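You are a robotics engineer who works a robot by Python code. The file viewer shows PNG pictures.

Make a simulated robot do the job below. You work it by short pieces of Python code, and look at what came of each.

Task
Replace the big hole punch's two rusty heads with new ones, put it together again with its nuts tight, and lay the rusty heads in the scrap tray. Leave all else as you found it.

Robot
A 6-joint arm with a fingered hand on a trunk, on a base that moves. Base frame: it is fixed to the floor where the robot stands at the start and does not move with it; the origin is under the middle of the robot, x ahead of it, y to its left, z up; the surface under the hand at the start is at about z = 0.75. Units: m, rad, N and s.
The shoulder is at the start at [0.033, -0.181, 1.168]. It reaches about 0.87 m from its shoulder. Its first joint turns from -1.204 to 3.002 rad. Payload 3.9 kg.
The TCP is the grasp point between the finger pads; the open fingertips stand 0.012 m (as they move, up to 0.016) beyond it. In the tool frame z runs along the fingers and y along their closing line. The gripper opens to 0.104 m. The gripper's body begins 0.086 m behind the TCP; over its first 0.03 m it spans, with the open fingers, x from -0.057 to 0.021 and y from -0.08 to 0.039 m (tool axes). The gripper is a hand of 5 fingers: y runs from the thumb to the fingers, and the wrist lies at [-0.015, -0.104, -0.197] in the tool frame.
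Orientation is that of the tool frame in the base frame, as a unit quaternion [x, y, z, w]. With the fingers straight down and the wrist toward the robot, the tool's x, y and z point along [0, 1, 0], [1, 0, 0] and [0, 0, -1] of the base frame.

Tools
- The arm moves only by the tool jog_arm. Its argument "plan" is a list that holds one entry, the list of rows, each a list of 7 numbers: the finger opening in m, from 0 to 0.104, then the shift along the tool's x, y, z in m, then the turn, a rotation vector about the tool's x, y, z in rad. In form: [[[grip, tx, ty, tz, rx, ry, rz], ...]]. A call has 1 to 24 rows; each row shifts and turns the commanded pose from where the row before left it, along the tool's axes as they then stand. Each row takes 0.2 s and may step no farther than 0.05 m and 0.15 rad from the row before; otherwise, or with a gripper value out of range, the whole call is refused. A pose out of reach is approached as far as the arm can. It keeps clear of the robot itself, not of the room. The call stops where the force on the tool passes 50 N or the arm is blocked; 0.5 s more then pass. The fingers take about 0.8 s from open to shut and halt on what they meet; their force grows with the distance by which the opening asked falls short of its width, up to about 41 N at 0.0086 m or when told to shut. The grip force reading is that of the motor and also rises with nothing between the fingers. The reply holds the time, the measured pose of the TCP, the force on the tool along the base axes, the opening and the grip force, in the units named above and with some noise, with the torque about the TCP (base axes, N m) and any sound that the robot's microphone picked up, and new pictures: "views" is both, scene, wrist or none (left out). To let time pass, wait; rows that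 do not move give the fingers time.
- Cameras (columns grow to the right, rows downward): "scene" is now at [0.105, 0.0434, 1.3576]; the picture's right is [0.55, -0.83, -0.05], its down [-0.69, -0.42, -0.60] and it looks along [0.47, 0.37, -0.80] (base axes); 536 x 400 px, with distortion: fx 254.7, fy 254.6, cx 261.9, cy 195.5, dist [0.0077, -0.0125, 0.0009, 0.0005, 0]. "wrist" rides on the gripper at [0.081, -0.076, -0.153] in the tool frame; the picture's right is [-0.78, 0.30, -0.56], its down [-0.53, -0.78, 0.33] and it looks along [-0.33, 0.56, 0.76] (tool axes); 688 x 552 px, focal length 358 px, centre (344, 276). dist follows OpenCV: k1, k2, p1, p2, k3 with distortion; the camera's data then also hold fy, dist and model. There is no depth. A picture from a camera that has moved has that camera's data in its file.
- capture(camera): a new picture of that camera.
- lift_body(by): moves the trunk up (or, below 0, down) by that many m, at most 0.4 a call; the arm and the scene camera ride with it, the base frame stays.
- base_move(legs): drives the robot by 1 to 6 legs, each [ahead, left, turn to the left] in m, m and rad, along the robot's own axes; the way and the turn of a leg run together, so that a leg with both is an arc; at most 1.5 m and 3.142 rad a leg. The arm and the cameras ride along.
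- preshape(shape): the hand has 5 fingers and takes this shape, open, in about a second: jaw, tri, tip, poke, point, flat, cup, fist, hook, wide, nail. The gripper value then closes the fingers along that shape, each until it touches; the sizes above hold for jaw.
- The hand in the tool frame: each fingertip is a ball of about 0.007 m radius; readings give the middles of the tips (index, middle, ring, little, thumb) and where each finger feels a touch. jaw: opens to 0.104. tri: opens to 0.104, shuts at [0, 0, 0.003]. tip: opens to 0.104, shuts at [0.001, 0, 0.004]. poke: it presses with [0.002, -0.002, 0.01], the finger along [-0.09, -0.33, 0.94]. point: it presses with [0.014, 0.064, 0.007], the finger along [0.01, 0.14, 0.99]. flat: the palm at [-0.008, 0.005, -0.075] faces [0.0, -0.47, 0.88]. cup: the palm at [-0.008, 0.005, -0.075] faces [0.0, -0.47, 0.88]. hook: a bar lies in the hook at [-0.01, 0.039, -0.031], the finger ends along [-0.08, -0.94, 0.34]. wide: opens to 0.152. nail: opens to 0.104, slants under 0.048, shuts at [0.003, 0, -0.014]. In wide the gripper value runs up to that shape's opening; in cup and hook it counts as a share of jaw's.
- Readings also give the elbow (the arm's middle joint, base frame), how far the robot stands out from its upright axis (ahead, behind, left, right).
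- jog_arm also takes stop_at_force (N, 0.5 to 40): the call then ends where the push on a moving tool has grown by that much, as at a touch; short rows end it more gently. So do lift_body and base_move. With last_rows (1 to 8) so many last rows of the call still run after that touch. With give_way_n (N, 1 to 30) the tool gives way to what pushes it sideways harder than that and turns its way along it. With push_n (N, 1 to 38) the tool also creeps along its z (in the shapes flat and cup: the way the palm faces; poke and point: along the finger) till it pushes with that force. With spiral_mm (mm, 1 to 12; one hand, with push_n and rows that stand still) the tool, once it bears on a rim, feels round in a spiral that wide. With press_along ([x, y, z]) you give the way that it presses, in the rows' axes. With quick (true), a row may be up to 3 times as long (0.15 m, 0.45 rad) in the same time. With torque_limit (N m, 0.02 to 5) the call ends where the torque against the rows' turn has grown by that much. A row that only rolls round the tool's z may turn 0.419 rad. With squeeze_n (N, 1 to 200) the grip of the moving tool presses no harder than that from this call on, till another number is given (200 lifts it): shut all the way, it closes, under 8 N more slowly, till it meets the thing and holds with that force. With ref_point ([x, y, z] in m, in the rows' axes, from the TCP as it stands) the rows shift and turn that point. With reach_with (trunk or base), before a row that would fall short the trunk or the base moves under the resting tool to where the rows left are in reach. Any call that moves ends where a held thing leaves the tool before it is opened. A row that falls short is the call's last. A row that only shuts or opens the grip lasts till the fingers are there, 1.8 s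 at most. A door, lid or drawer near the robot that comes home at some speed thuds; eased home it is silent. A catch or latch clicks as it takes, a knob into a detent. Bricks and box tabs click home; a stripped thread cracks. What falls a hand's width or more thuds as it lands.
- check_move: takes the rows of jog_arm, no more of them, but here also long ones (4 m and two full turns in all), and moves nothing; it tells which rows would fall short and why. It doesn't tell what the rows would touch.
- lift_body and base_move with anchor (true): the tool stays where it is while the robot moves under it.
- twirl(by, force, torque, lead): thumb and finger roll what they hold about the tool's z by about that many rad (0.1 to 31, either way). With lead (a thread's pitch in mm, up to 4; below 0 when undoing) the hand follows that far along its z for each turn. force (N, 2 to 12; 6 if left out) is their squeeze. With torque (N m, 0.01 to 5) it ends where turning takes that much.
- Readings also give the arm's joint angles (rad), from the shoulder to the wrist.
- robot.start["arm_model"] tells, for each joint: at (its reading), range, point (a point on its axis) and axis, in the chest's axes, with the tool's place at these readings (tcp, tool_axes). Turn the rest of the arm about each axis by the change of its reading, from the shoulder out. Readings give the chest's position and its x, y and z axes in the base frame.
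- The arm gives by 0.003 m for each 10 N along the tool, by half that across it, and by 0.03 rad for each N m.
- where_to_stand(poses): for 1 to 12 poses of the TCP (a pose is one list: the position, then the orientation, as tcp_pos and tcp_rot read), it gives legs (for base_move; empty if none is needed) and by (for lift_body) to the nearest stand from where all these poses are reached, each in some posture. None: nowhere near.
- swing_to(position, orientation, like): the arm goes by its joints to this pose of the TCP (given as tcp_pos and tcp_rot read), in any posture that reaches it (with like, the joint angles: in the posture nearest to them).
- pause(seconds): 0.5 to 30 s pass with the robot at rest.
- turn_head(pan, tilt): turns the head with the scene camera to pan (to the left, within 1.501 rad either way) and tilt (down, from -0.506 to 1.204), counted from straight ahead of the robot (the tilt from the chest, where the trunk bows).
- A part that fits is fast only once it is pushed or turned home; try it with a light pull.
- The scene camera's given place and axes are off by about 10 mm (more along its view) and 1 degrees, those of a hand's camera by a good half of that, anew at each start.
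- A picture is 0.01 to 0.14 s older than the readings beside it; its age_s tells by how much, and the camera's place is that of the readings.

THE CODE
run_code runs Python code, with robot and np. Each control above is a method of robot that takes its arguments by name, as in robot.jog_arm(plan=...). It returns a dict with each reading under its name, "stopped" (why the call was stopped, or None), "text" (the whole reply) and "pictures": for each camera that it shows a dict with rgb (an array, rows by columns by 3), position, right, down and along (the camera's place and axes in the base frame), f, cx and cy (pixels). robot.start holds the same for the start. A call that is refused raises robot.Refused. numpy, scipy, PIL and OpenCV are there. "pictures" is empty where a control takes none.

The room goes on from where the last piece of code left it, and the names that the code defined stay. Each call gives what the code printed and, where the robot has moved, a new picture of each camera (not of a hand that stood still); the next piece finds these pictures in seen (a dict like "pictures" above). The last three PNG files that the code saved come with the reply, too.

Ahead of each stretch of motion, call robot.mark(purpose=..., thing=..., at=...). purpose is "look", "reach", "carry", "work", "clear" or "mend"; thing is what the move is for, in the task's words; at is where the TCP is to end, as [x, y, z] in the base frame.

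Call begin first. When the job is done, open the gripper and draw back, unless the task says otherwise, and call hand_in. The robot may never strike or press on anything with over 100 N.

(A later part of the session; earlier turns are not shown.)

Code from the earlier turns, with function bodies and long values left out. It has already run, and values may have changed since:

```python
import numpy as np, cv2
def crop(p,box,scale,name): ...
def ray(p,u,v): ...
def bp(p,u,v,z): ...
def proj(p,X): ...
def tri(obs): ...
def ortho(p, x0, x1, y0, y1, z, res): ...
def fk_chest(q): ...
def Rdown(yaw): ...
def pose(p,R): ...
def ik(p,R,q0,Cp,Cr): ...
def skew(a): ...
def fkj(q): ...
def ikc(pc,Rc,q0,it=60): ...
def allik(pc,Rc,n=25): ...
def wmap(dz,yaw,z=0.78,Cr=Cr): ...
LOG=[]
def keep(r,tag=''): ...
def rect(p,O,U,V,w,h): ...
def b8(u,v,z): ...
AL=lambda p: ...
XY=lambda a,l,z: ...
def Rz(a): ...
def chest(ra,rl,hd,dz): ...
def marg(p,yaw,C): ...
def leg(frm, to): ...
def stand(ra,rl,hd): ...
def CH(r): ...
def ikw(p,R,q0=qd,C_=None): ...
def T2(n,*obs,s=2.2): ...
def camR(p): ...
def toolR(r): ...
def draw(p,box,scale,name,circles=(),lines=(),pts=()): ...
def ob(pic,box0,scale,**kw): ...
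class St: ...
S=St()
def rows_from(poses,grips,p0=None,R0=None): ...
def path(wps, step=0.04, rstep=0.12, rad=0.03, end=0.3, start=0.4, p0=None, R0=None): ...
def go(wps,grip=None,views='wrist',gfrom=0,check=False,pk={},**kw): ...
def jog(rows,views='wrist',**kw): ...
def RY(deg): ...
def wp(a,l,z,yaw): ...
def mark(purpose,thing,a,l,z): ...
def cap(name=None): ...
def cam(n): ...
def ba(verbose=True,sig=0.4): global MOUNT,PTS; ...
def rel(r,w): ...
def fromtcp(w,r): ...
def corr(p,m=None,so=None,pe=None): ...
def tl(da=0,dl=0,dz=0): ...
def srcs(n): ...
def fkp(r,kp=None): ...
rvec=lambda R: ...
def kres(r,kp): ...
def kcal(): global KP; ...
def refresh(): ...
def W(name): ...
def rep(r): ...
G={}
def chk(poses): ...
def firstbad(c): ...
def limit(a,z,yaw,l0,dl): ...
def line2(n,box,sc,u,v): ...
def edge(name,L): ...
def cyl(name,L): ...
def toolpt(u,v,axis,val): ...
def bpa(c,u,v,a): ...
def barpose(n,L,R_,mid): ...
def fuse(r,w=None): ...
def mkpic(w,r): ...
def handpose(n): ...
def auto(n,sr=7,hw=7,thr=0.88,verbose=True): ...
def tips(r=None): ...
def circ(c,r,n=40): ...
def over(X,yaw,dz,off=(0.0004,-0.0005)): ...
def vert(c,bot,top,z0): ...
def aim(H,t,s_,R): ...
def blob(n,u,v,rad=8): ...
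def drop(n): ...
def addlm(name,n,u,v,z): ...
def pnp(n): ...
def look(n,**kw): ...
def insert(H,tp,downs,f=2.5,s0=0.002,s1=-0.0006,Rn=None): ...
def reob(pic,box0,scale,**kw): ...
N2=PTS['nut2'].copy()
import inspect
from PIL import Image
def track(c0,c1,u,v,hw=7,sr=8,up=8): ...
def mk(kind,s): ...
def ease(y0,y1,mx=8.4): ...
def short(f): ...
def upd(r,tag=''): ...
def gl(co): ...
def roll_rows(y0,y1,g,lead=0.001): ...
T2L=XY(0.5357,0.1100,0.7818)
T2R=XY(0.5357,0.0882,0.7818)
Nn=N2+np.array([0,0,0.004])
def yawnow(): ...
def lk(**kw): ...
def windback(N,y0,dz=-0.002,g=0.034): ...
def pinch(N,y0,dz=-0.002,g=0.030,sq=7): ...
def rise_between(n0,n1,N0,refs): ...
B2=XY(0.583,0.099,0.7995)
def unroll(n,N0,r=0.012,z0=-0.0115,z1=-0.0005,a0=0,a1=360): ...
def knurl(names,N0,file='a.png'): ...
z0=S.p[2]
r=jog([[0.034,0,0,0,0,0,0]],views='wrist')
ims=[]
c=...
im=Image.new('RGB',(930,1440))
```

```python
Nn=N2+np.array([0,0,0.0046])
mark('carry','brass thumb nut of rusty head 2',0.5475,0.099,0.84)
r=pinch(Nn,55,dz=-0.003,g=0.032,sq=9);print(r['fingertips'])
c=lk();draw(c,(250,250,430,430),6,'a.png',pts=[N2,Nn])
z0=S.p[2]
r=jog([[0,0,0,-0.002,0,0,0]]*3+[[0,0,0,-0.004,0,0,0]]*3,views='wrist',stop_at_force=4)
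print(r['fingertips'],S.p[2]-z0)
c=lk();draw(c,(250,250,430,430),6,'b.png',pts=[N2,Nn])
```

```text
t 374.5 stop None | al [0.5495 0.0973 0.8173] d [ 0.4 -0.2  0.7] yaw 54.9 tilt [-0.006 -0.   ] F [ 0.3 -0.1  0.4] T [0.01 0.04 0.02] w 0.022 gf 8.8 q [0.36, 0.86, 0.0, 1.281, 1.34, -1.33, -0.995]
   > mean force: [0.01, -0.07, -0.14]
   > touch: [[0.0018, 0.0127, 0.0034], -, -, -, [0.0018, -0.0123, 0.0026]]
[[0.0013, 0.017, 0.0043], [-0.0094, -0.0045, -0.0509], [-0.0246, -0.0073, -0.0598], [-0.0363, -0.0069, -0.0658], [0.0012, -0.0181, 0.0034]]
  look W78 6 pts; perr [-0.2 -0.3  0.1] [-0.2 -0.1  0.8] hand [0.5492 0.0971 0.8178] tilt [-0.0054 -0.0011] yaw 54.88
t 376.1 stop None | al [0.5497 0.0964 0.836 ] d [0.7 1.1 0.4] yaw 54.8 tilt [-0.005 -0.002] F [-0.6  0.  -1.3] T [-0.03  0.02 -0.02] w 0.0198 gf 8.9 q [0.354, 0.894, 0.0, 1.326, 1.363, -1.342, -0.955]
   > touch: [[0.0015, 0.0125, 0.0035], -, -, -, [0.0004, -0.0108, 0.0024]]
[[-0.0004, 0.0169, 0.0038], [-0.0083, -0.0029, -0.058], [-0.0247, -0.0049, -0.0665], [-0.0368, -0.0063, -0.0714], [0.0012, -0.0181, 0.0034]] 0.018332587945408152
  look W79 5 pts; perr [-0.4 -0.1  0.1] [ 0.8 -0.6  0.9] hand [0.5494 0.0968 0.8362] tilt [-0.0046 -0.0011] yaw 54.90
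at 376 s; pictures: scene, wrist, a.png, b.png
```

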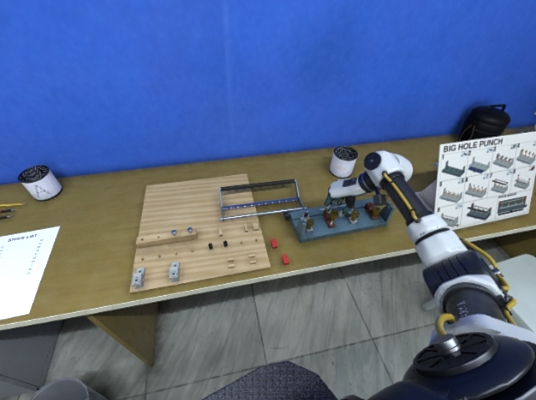

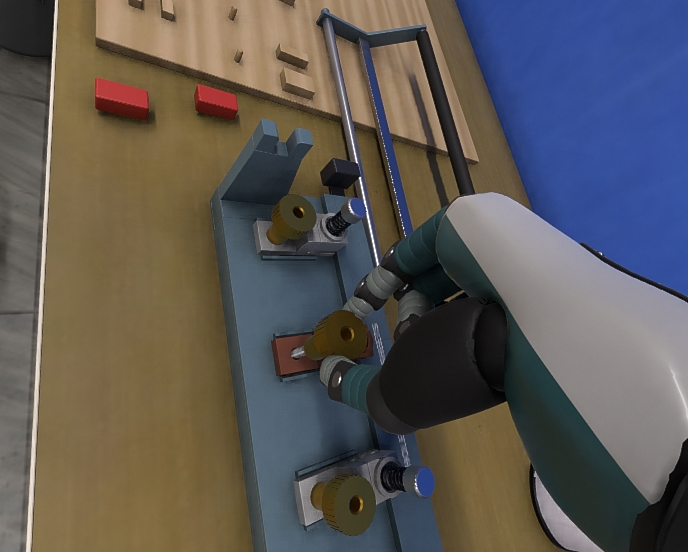

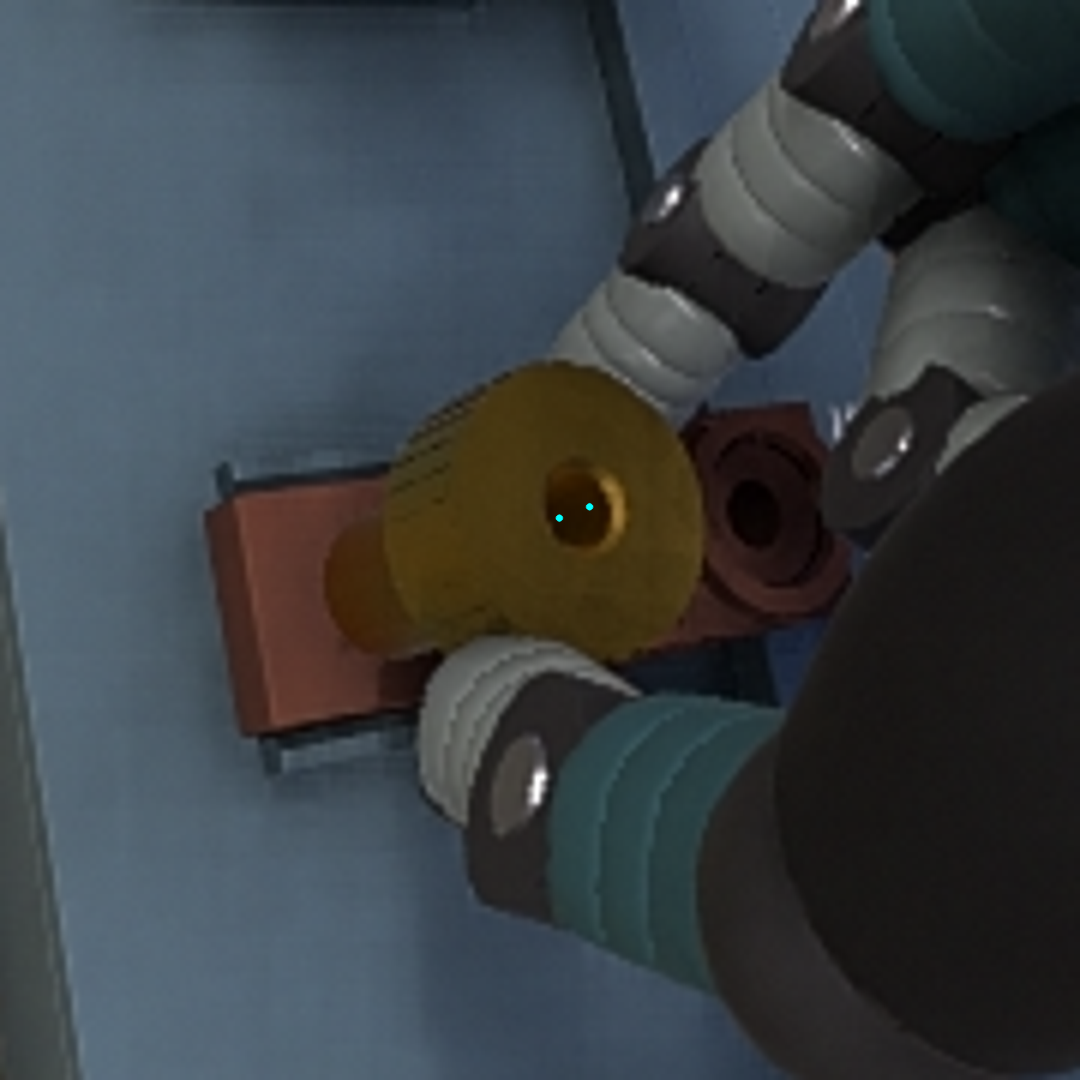

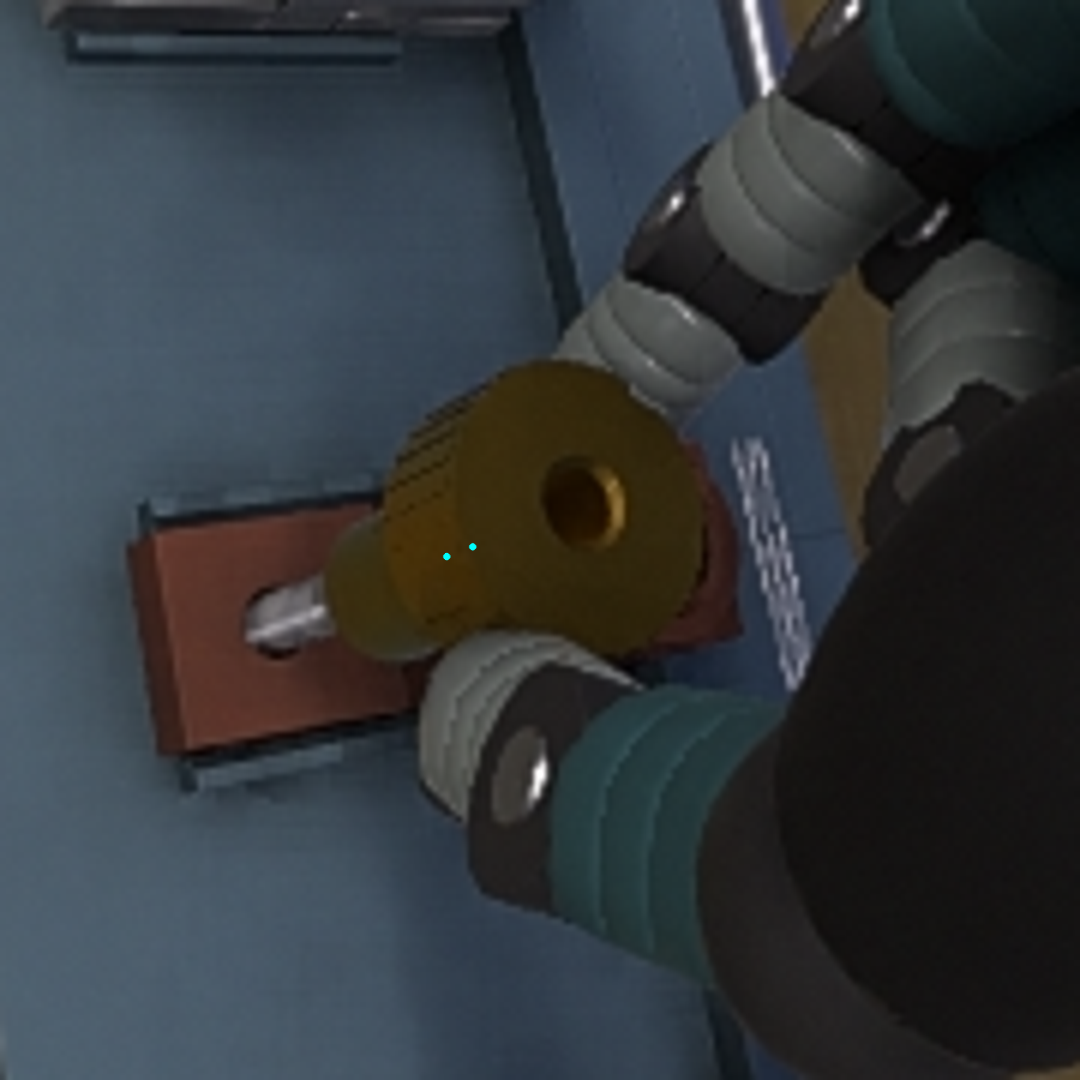

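```python
print(short(aim));print(short(insert));print(short(go));print(short(path)[:3000])
def px6(u,v,b=250,s_=6): return u/s_+b-0.5, v/s_+b-0.5
print(toolpt(*px6(584,504),2,-0.0028),toolpt(*px6(583,502),2,-0.0028))
c=cam('W79');p_,R_=handpose('W79')
top=toolpt(*px6(583,502),2,-0.0028)
bot=top+np.array([0,0,0.034])
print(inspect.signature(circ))
draw(c,(280,290,400,390),9,'a.png',lines=[circ(p_+R_@top,0.012),circ(p_+R_@bot,0.006),circ(p_+R_@(top+[0,0,0.012]),0.012),circ(XY(0.5475,0.099,0.782),0.004)])
```

```text
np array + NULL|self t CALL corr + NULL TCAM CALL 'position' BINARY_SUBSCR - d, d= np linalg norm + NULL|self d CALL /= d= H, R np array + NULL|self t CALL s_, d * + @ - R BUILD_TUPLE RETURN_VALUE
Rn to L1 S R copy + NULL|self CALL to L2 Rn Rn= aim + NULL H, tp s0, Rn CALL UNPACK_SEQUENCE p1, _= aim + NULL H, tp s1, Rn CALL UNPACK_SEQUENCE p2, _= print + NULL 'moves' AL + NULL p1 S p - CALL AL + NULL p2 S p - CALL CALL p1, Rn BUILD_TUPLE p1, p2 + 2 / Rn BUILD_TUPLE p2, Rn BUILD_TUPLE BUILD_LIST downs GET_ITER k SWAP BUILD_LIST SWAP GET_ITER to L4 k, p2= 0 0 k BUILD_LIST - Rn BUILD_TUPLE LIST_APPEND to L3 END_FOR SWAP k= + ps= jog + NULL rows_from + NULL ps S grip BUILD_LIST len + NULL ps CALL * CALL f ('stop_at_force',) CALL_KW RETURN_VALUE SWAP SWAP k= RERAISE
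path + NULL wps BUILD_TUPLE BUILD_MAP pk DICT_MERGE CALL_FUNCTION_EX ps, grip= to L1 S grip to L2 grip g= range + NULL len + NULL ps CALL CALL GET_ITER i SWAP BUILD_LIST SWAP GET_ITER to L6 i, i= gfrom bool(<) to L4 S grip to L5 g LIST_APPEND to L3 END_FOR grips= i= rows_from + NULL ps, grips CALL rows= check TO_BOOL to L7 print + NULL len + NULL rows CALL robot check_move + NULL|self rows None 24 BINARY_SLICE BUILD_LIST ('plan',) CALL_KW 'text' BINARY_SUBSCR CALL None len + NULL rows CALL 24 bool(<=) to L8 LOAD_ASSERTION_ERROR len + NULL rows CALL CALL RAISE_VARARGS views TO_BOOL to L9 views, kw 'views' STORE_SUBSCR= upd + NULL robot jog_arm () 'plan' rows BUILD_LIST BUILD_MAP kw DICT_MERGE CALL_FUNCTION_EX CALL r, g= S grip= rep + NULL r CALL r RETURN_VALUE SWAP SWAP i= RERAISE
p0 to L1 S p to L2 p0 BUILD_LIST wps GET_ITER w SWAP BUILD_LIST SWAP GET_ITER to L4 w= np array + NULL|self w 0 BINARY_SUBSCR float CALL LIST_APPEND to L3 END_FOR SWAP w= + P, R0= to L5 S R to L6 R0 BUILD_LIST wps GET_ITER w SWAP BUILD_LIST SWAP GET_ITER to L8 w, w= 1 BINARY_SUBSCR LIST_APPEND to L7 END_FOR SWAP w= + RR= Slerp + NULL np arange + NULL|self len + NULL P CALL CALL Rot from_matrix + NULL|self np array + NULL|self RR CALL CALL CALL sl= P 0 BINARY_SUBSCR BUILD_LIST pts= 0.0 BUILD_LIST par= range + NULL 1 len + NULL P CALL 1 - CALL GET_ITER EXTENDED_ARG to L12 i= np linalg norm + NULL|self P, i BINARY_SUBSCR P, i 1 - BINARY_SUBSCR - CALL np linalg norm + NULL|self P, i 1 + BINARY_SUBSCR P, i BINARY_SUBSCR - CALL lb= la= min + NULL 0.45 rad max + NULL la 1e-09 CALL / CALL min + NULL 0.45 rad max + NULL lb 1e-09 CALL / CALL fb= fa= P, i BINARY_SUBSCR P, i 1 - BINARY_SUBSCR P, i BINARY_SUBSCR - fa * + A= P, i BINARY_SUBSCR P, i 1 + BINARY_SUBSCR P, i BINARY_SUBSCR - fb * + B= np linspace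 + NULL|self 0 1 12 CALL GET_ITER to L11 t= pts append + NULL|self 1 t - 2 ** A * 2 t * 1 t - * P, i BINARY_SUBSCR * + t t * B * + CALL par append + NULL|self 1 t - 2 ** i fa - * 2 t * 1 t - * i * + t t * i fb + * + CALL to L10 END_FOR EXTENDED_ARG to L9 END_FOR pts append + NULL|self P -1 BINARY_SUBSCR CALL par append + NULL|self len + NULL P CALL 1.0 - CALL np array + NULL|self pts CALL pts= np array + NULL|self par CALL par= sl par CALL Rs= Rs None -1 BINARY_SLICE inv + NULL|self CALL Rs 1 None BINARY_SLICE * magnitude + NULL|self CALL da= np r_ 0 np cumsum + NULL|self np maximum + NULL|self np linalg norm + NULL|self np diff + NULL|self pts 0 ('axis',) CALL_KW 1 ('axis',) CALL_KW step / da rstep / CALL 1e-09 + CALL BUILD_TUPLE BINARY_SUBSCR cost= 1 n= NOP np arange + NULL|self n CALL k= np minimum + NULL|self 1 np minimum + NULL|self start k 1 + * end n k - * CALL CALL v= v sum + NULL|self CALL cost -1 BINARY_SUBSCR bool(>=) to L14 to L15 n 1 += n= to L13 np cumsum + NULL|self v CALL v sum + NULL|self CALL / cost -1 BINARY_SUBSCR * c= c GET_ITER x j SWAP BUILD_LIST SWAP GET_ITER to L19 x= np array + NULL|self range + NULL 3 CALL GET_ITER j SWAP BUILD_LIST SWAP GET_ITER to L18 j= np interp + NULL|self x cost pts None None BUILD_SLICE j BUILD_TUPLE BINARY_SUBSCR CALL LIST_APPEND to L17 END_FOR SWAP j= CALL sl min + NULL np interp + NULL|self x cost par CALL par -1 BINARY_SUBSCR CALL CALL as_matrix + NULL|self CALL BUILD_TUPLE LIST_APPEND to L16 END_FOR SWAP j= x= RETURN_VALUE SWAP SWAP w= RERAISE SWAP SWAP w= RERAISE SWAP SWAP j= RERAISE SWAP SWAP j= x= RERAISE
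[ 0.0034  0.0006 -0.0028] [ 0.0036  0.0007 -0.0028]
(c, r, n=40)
at 376 s; pictures: a.png
```

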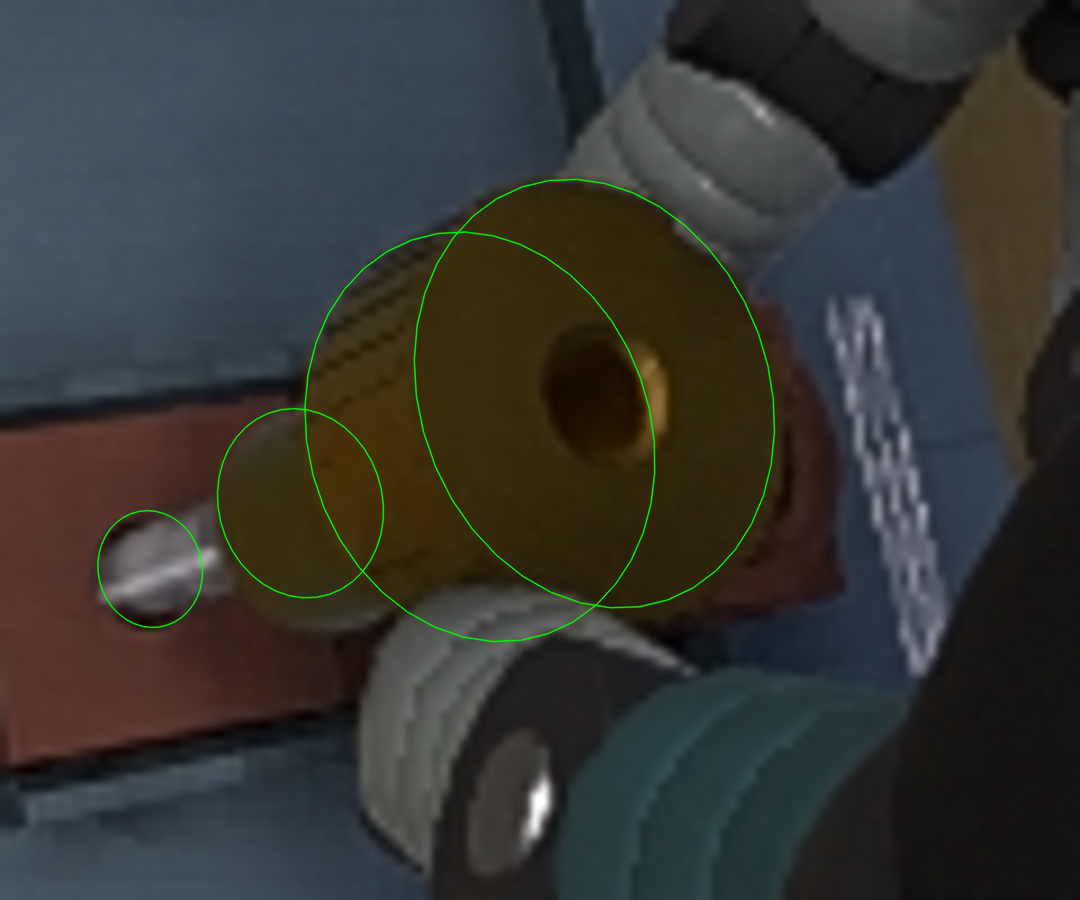

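```python
print(short(draw)[:1500])
c=cam('W77')
T0=N2+np.array([0,0,0.0046]);dz=lambda z:np.array([0,0,z])
draw(c,(285,300,385,380),11,'a.png',lines=[circ(T0,0.0125),circ(T0,0.0042),circ(T0-dz(0.012),0.0125),circ(T0-dz(0.034),0.007)])
c=cam('W78')
draw(c,(285,295,385,375),11,'b.png',lines=[circ(T0,0.0125),circ(T0,0.0042),circ(T0-dz(0.012),0.0125),circ(T0-dz(0.034),0.007)])
p_,R_=handpose('W78');print(R_.T@(T0-p_),R_.T@(T0-dz(0.034)-p_))
```

```text
p box scale np array + NULL|self Image fromarray + NULL|self p 'rgb' BINARY_SUBSCR CALL crop + NULL|self box CALL resize + NULL|self int + NULL box 2 BINARY_SUBSCR box 0 BINARY_SUBSCR - scale * CALL int + NULL box 3 BINARY_SUBSCR box 1 BINARY_SUBSCR - scale * CALL BUILD_TUPLE Image BICUBIC CALL CALL im= box p scale BUILD_TUPLE <code object <lambda> at 0x7f95e7178710, file "code17", line 12> MAKE_FUNCTION closure f= circles GET_ITER to L2 UNPACK_SEQUENCE X, rad= f X CALL 0 BINARY_SUBSCR c= np array + NULL|self X CALL p 'position' BINARY_SUBSCR - p 'along' BINARY_SUBSCR @ d= cv2 circle + NULL|self im tuple + NULL map + NULL int c CALL CALL int + NULL rad, d / p 'f' BINARY_SUBSCR * scale * 16 * CALL (0, 255, 0) 1 cv2 LINE_AA 4 CALL to L1 END_FOR lines GET_ITER to L4 L= cv2 polylines + NULL|self im, f L CALL BUILD_LIST False (0, 255, 0) 1 cv2 LINE_AA 4 CALL to L3 END_FOR pts GET_ITER to L6 X= cv2 circle + NULL|self im tuple + NULL map + NULL int f X CALL 0 BINARY_SUBSCR CALL CALL 48 (0, 255, 255) -1 cv2 LINE_AA 4 CALL to L5 END_FOR name TO_BOOL to L7 Image fromarray + NULL|self im CALL save + NULL|self name CALL im RETURN_VALUE
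[ 0.0025  0.0006 -0.0028] [0.0024 0.0007 0.0312]
at 376 s; pictures: a.png, b.png
```

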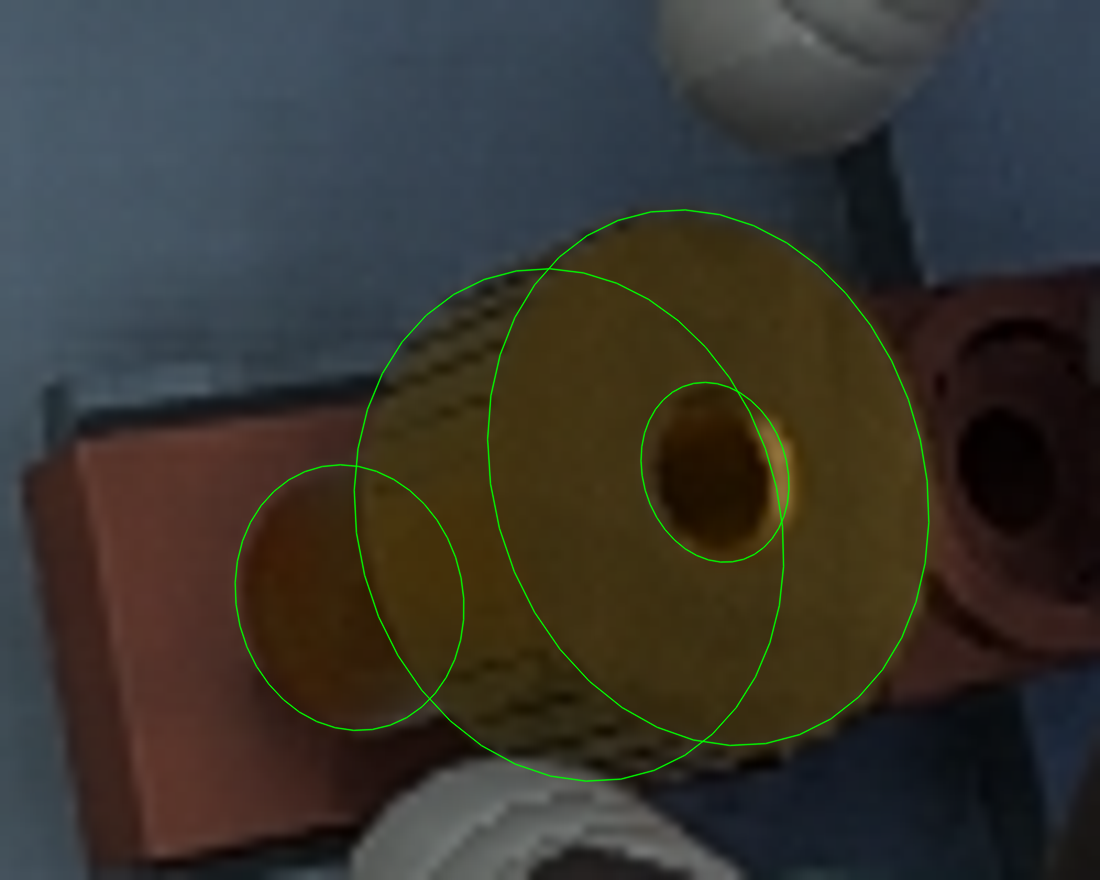

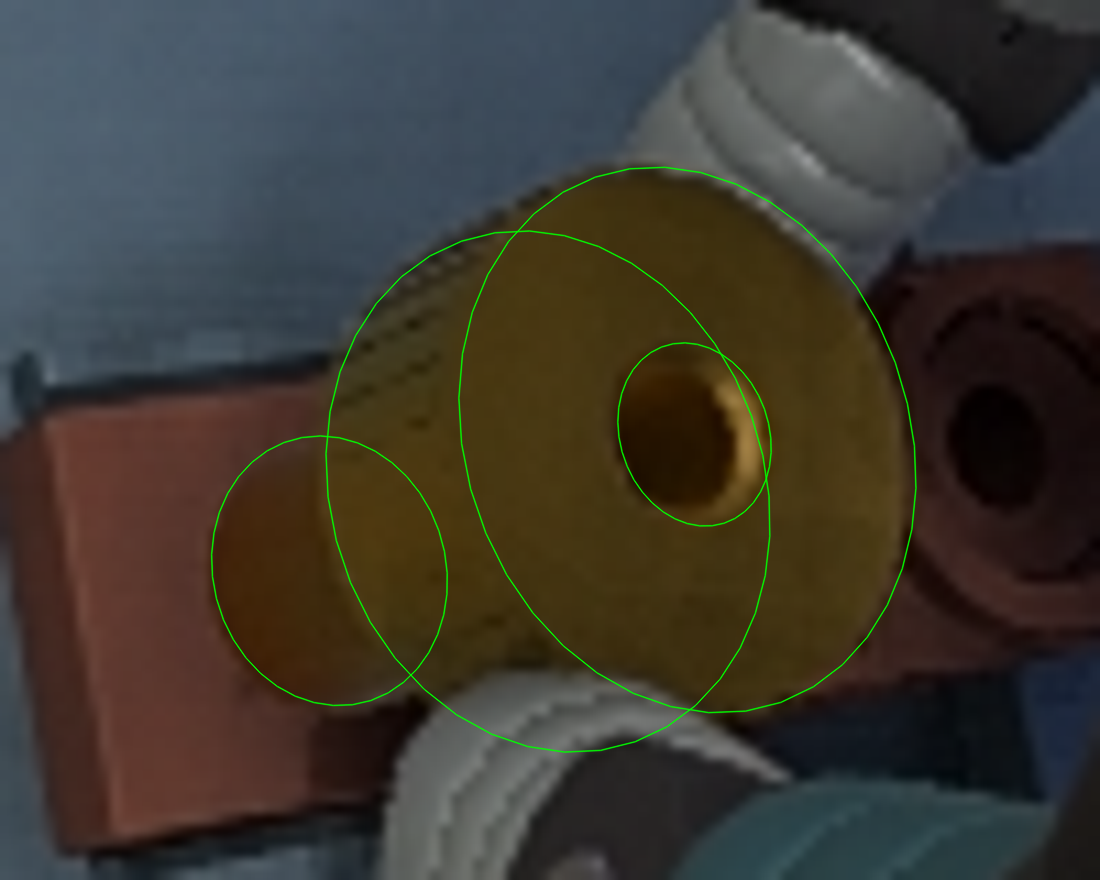

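```python
tpN=np.array([0.0022,0.0004,0.0312])
P7=PTS['peg7'].copy();print(AL(P7))
G['nut2']=handpose('W78')
mark('carry','brass thumb nut of rusty head 2',0.5531,0.4045,0.79)
hv=aim(P7,tpN,0.016,RY(40))
a_,l_,z_=AL(S.p)
ws=[wp(a_,l_,0.862,55),wp(0.556,0.125,0.895,53),wp(0.556,0.30,0.893,45),(hv[0]+np.array([0,0,0.025]),RY(40)),hv]
go(ws,check=True,pk=dict(step=0.035,rad=0.03))
r=go(ws,pk=dict(step=0.035,rad=0.03))
c=lk()
draw(c,(250,270,410,410),6,'a.png',lines=[circ(P7,0.003),circ(S.p+S.R@tpN,0.007)])
```

```text
[0.5531 0.4043 0.7689]
13 every row is in reach
fingertips at the last pose, as now bent (base frame): [[0.443, 0.538, 0.809], [0.437, 0.517, 0.871], [0.45, 0.505, 0.879], [0.459, 0.497, 0.884], [0.423, 0.51, 0.81]]
t 379.2 stop None | al [0.5462 0.4039 0.8143] d [-0.4  0.6  0.3] yaw 40.2 tilt [ 0.001 -0.001] F [-0.3  0.2 -0.8] T [ 0.02 -0.    0.  ] w 0.0197 gf 8.8 q [0.346, 0.042, 0.0, 1.723, 0.325, -1.442, -0.433]
   > touch: [[0.001, 0.0131, 0.0036], -, -, -, [0.0007, -0.0109, 0.0032]]
  look W80 5 pts; perr [-0.2  0.3 -0.2] [-0.1 -0.4 -1.8] hand [0.5459 0.4045 0.8142] tilt [ 0.0008 -0.0022] yaw 40.03
at 379 s; pictures: scene, wrist, a.png
```

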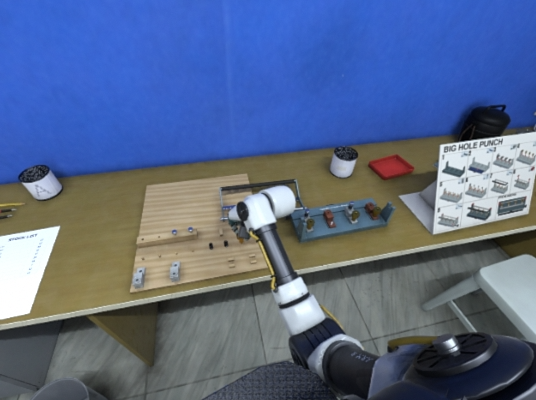

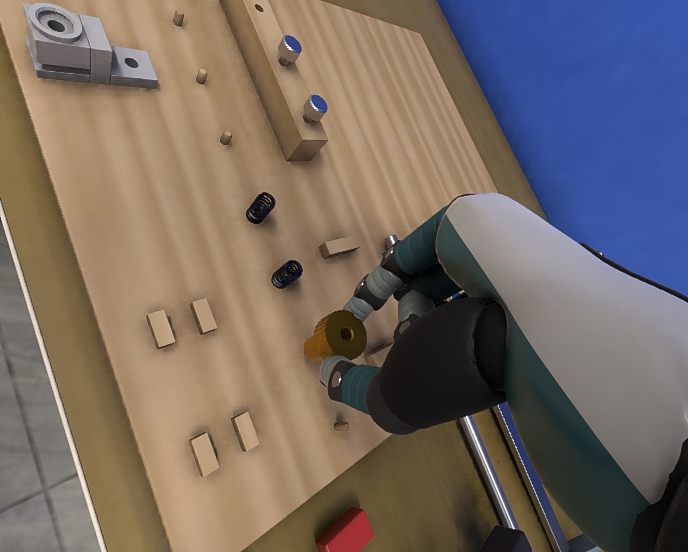

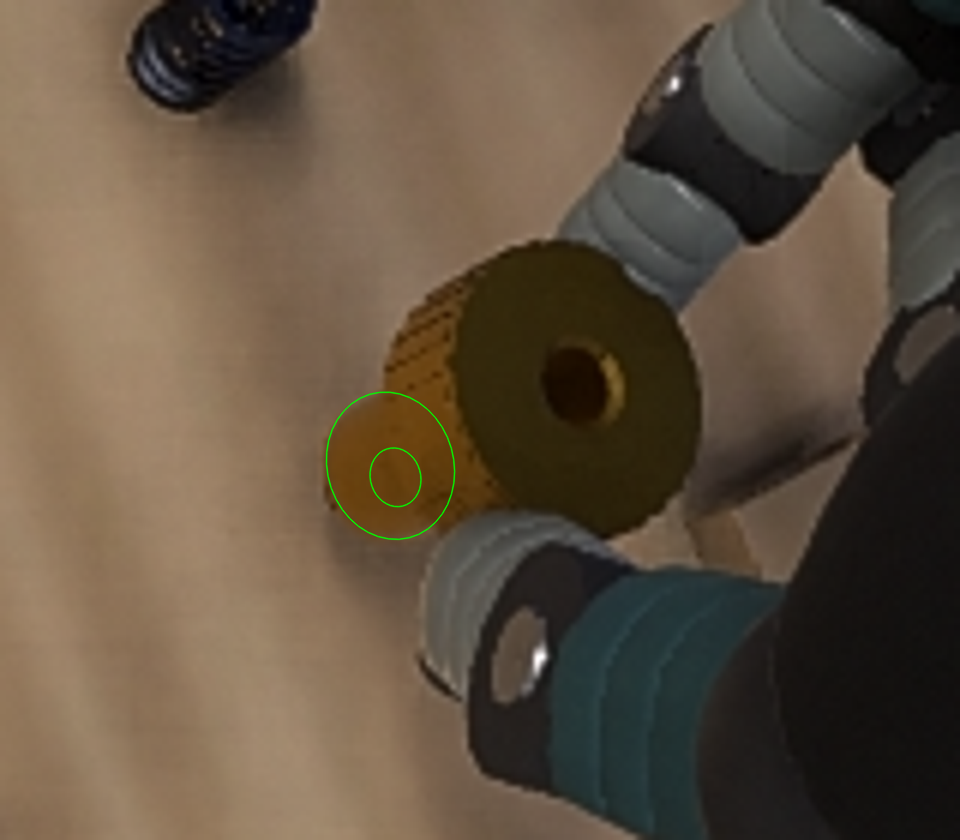

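```python
r=insert(P7,tpN,[0.002,0.004,0.0065,0.009,0.011,0.0125],f=2.5,Rn=RY(40))
c=lk()
print('bottom',AL(S.p+S.R@tpN))
draw(c,(250,270,410,410),6,'a.png',lines=[circ(P7-dz(0.0105),0.007),circ(S.p+S.R@tpN,0.007)])
```

```text
moves [ 0.0073 -0.0021 -0.0123] [ 0.0087 -0.0022 -0.0145]
t 381.9 stop stopped in row 9: the force on the tool changed by as much as was asked; the commanded pose now lies on the row's line, as far along as the tool got | al [0.5549 0.4016 0.79  ] d [-0.1 -0.3 -0. ] yaw 40.2 tilt [-0.002 -0.001] F [-0.3  0.4  0.6] T [-0.01 -0.02 -0.01] w 0.02 gf 8.9 q [0.353, 0.051, 0.0, 1.632, 0.339, -1.365, -0.459]
   > touch: [[0.0003, 0.0123, 0.0044], -, -, -, [0.0011, -0.0123, 0.0029]]
   > stopped in row 9: the force on the tool changed by as much as was asked; the commanded pose now lies on the row's line, as far along as the tool got
  look W81 6 pts; perr [0.3 0.5 0.4] [-0.1 -0.5 -3.5] hand [0.5552 0.4021 0.7907] tilt [-0.0003 -0.0022] yaw 39.90
bottom [0.5541 0.404  0.7595]
at 382 s; pictures: scene, wrist, a.png
```

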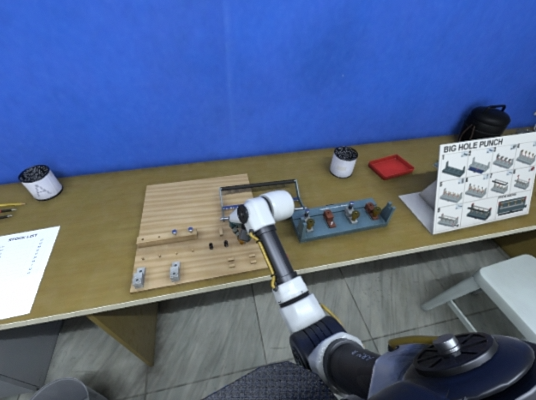

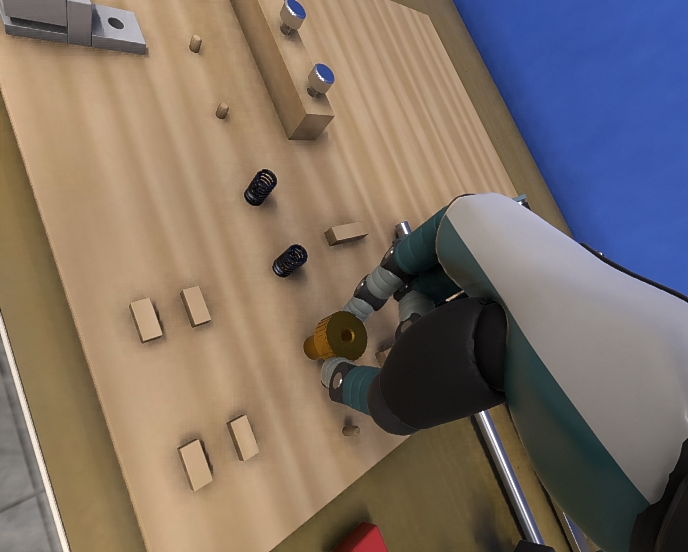

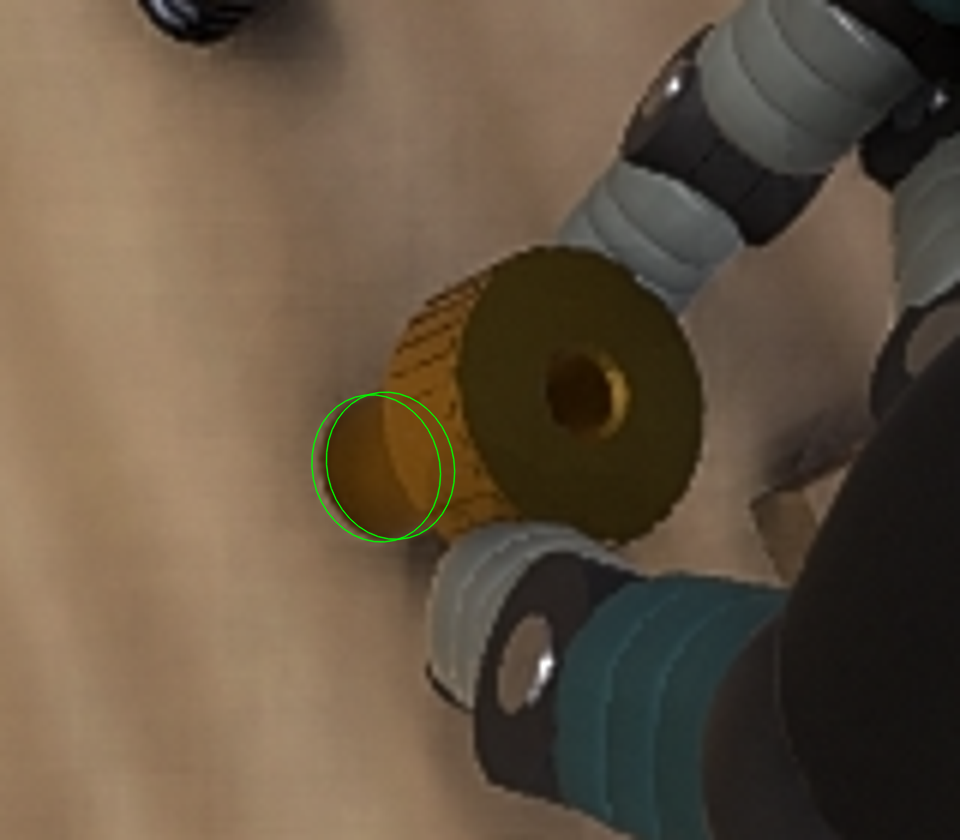

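```python
G['nut2_park']=handpose('W81')
c=cam('W77');print(c['r']['fingertips'],c['r']['grip_width'])
x_=np.array(Image.fromarray(c['rgb']).crop((290,170,560,470)).resize((1215,1350),Image.BICUBIC))
x_=np.clip((x_/255.)**0.6*300,0,255).astype(np.uint8)
Image.fromarray(x_).save('a.png')
c=cam('W69');print(c['r']['fingertips'],c['r']['grip_width'])
x_=np.array(Image.fromarray(c['rgb']).crop((290,170,560,470)).resize((1215,1350),Image.BICUBIC))
x_=np.clip((x_/255.)**0.6*300,0,255).astype(np.uint8)
Image.fromarray(x_).save('b.png')
sc=[r_ for t_,r_ in LOG if r_.get('pictures') and 'scene' in r_['pictures']]
print(len(sc))
```

```text
[[0.0001, 0.0246, 0.0035], [-0.009, -0.0032, -0.048], [-0.025, -0.0067, -0.056], [-0.0361, -0.0085, -0.0619], [0.0, -0.0243, 0.0022]] 0.0353
[[0.0004, 0.0162, 0.0042], [-0.0091, -0.0042, -0.052], [-0.0248, -0.0074, -0.0597], [-0.0356, -0.0062, -0.0656], [0.0002, -0.0171, 0.0036]] 0.0168
2
at 382 s; pictures: a.png, b.png
```

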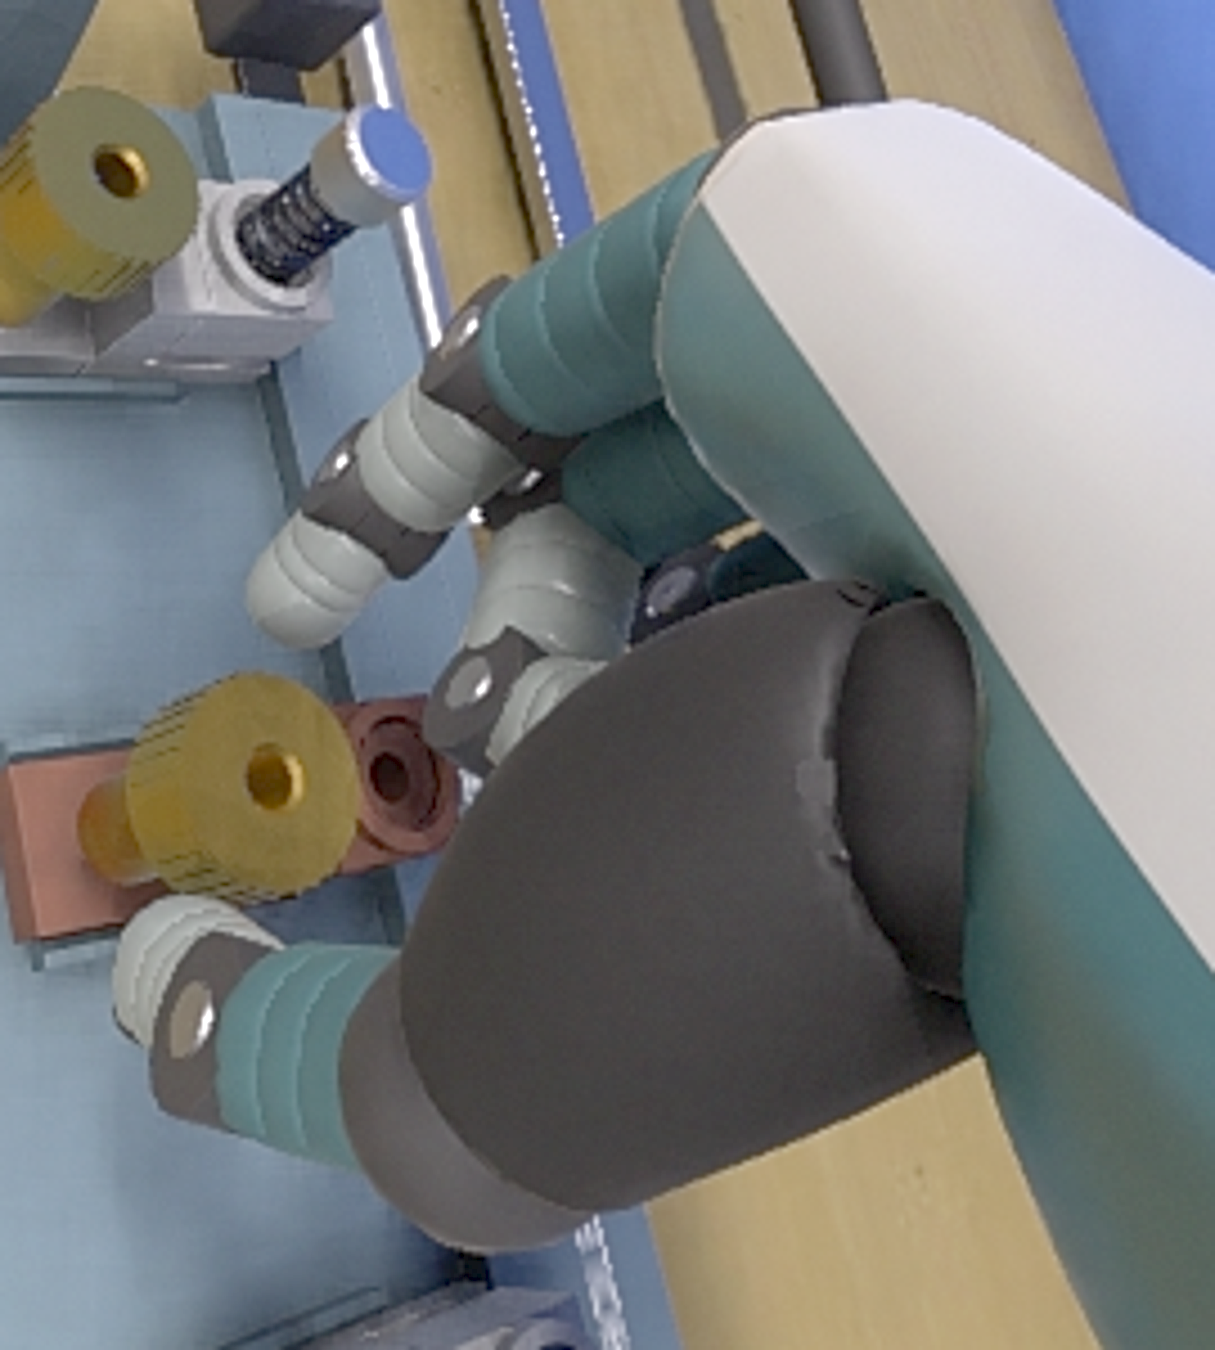

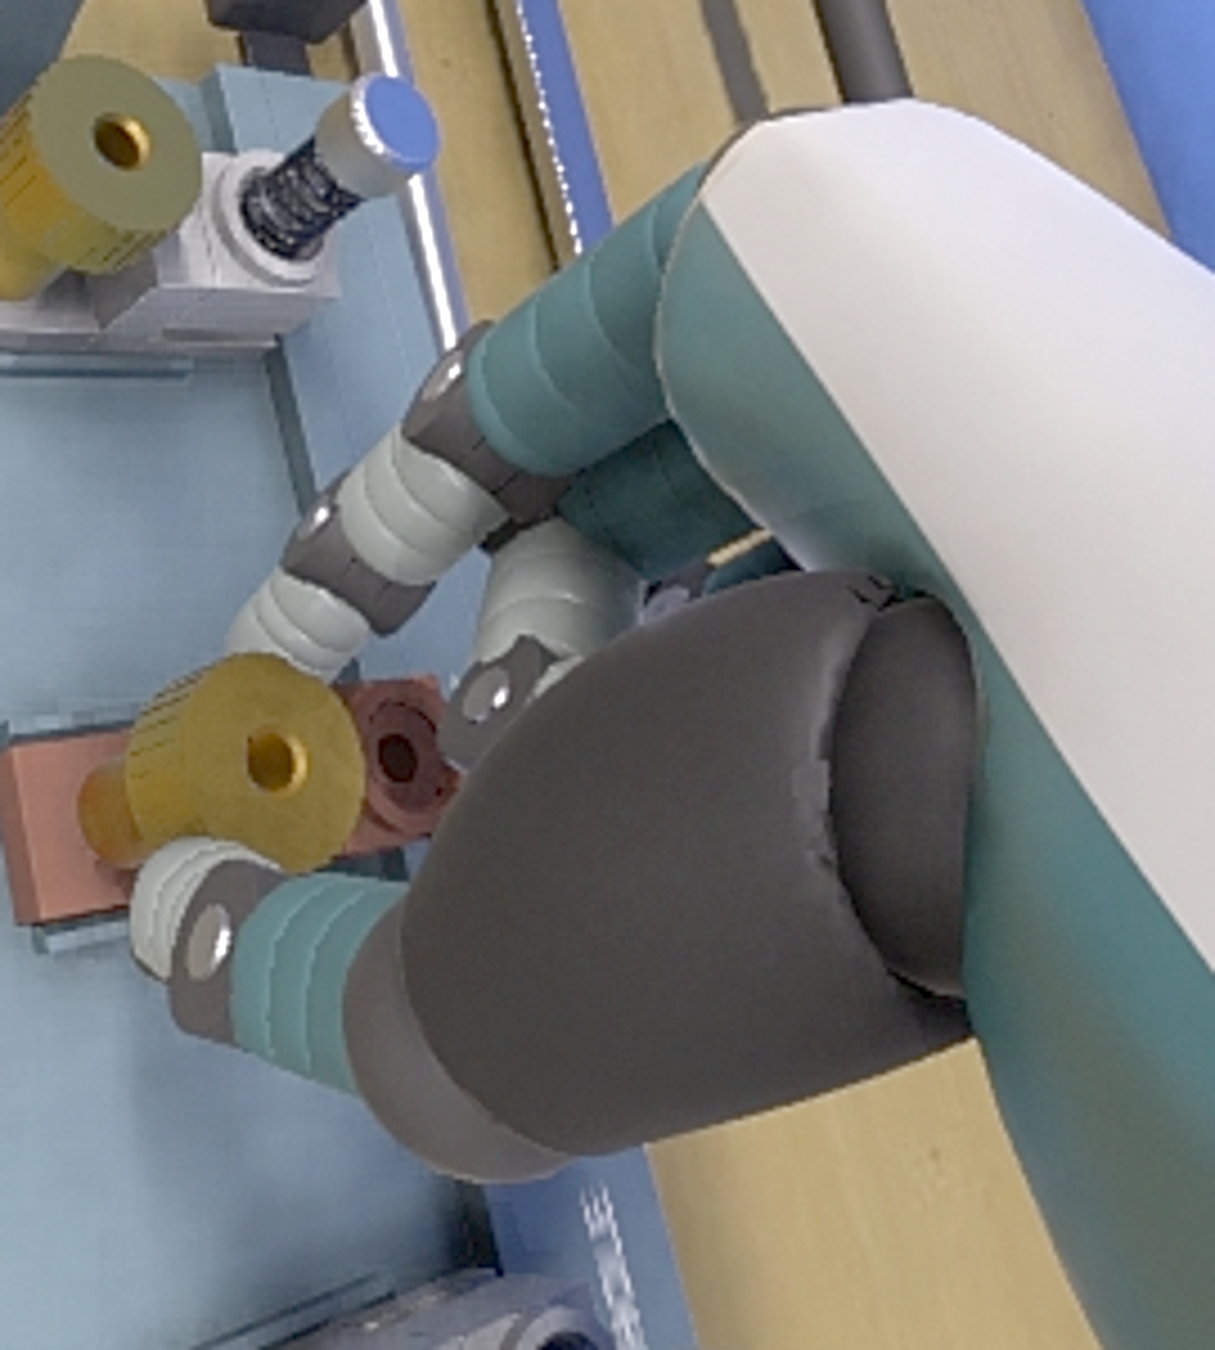

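```python
def tpx(u,v,x): return toolpt(u/4.5+290,v/4.5+170,0,x)
for nm,(u,v),xs in [('iDIP',(338,462),(0.008,0.012)),('iPIP',(462,330),(0.011,0.015)),('mPIP',(517,483),(-0.003,0.001)),('mDIP',(468,685),(-0.003,0.001)),('rPIP',(668,590),(-0.021,-0.017)),('tIP',(190,1020),(0.008,0.012,0.016)),
                    ('tMCP',(490,1100),(-0.002,0.004,0.010)),('itip',(305,590),(0,)),('iDIPc',(375,500),(0.0,0.003)),('iPIPc',(505,385),(0.002,0.006)),('tIPc',(240,1030),(0,0.004,0.008))]:
    print(nm,[np.round(tpx(u,v,x),4).tolist() for x in xs])
print('gripping')
for nm,(u,v),xs in [('iDIP',(316,520),(0.010,)),('iPIP',(445,378),(0.013,)),('mDIP',(487,697),(-0.001,)),('tIP',(208,945),(0.012,))]:
    print(nm,[np.round(tpx(u,v,x),4).tolist() for x in xs])
c=cam('W64')
draw(c,(280,60,460,200),7,'a.png',lines=[np.array([XY(0.516,-0.088,0.775),XY(0.516,-0.088,0.844),XY(0.555,-0.088,0.844),XY(0.555,-0.088,0.775)]),np.array([XY(0.516,-0.098,0.844),XY(0.555,-0.098,0.844)]),circ(PTS['nut4'],0.0123)])
```

```text
iDIP [[0.008, 0.0337, -0.0095], [0.012, 0.0276, -0.0173]]
iPIP [[0.011, 0.0397, -0.0332], [0.015, 0.0329, -0.0399]]
mPIP [[-0.003, 0.0293, -0.0301], [0.001, 0.0241, -0.0359]]
mDIP [[-0.003, 0.0033, -0.0305], [0.001, -0.0006, -0.0363]]
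rPIP [[-0.021, 0.0239, -0.0365], [-0.017, 0.0199, -0.041]]
tIP [[0.008, -0.0351, -0.0169], [0.012, -0.0374, -0.0243], [0.016, -0.0397, -0.0316]]
tMCP [[-0.002, -0.0396, -0.0483], [0.004, -0.0423, -0.0556], [0.01, -0.045, -0.063]]
itip [[0.0, 0.0247, 0.0035]]
iDIPc [[0.0, 0.0346, -0.0065], [0.003, 0.0304, -0.0118]]
iPIPc [[0.002, 0.0397, -0.0304], [0.006, 0.0337, -0.0365]]
tIPc [[0.0, -0.0323, -0.0123], [0.004, -0.0345, -0.0192], [0.008, -0.0367, -0.026]]
gripping
iDIP [[0.01, 0.0225, -0.0128]]
iPIP [[0.013, 0.0298, -0.0361]]
mDIP [[-0.001, -0.001, -0.0369]]
tIP [[0.012, -0.0304, -0.0232]]
at 382 s; pictures: a.png
```

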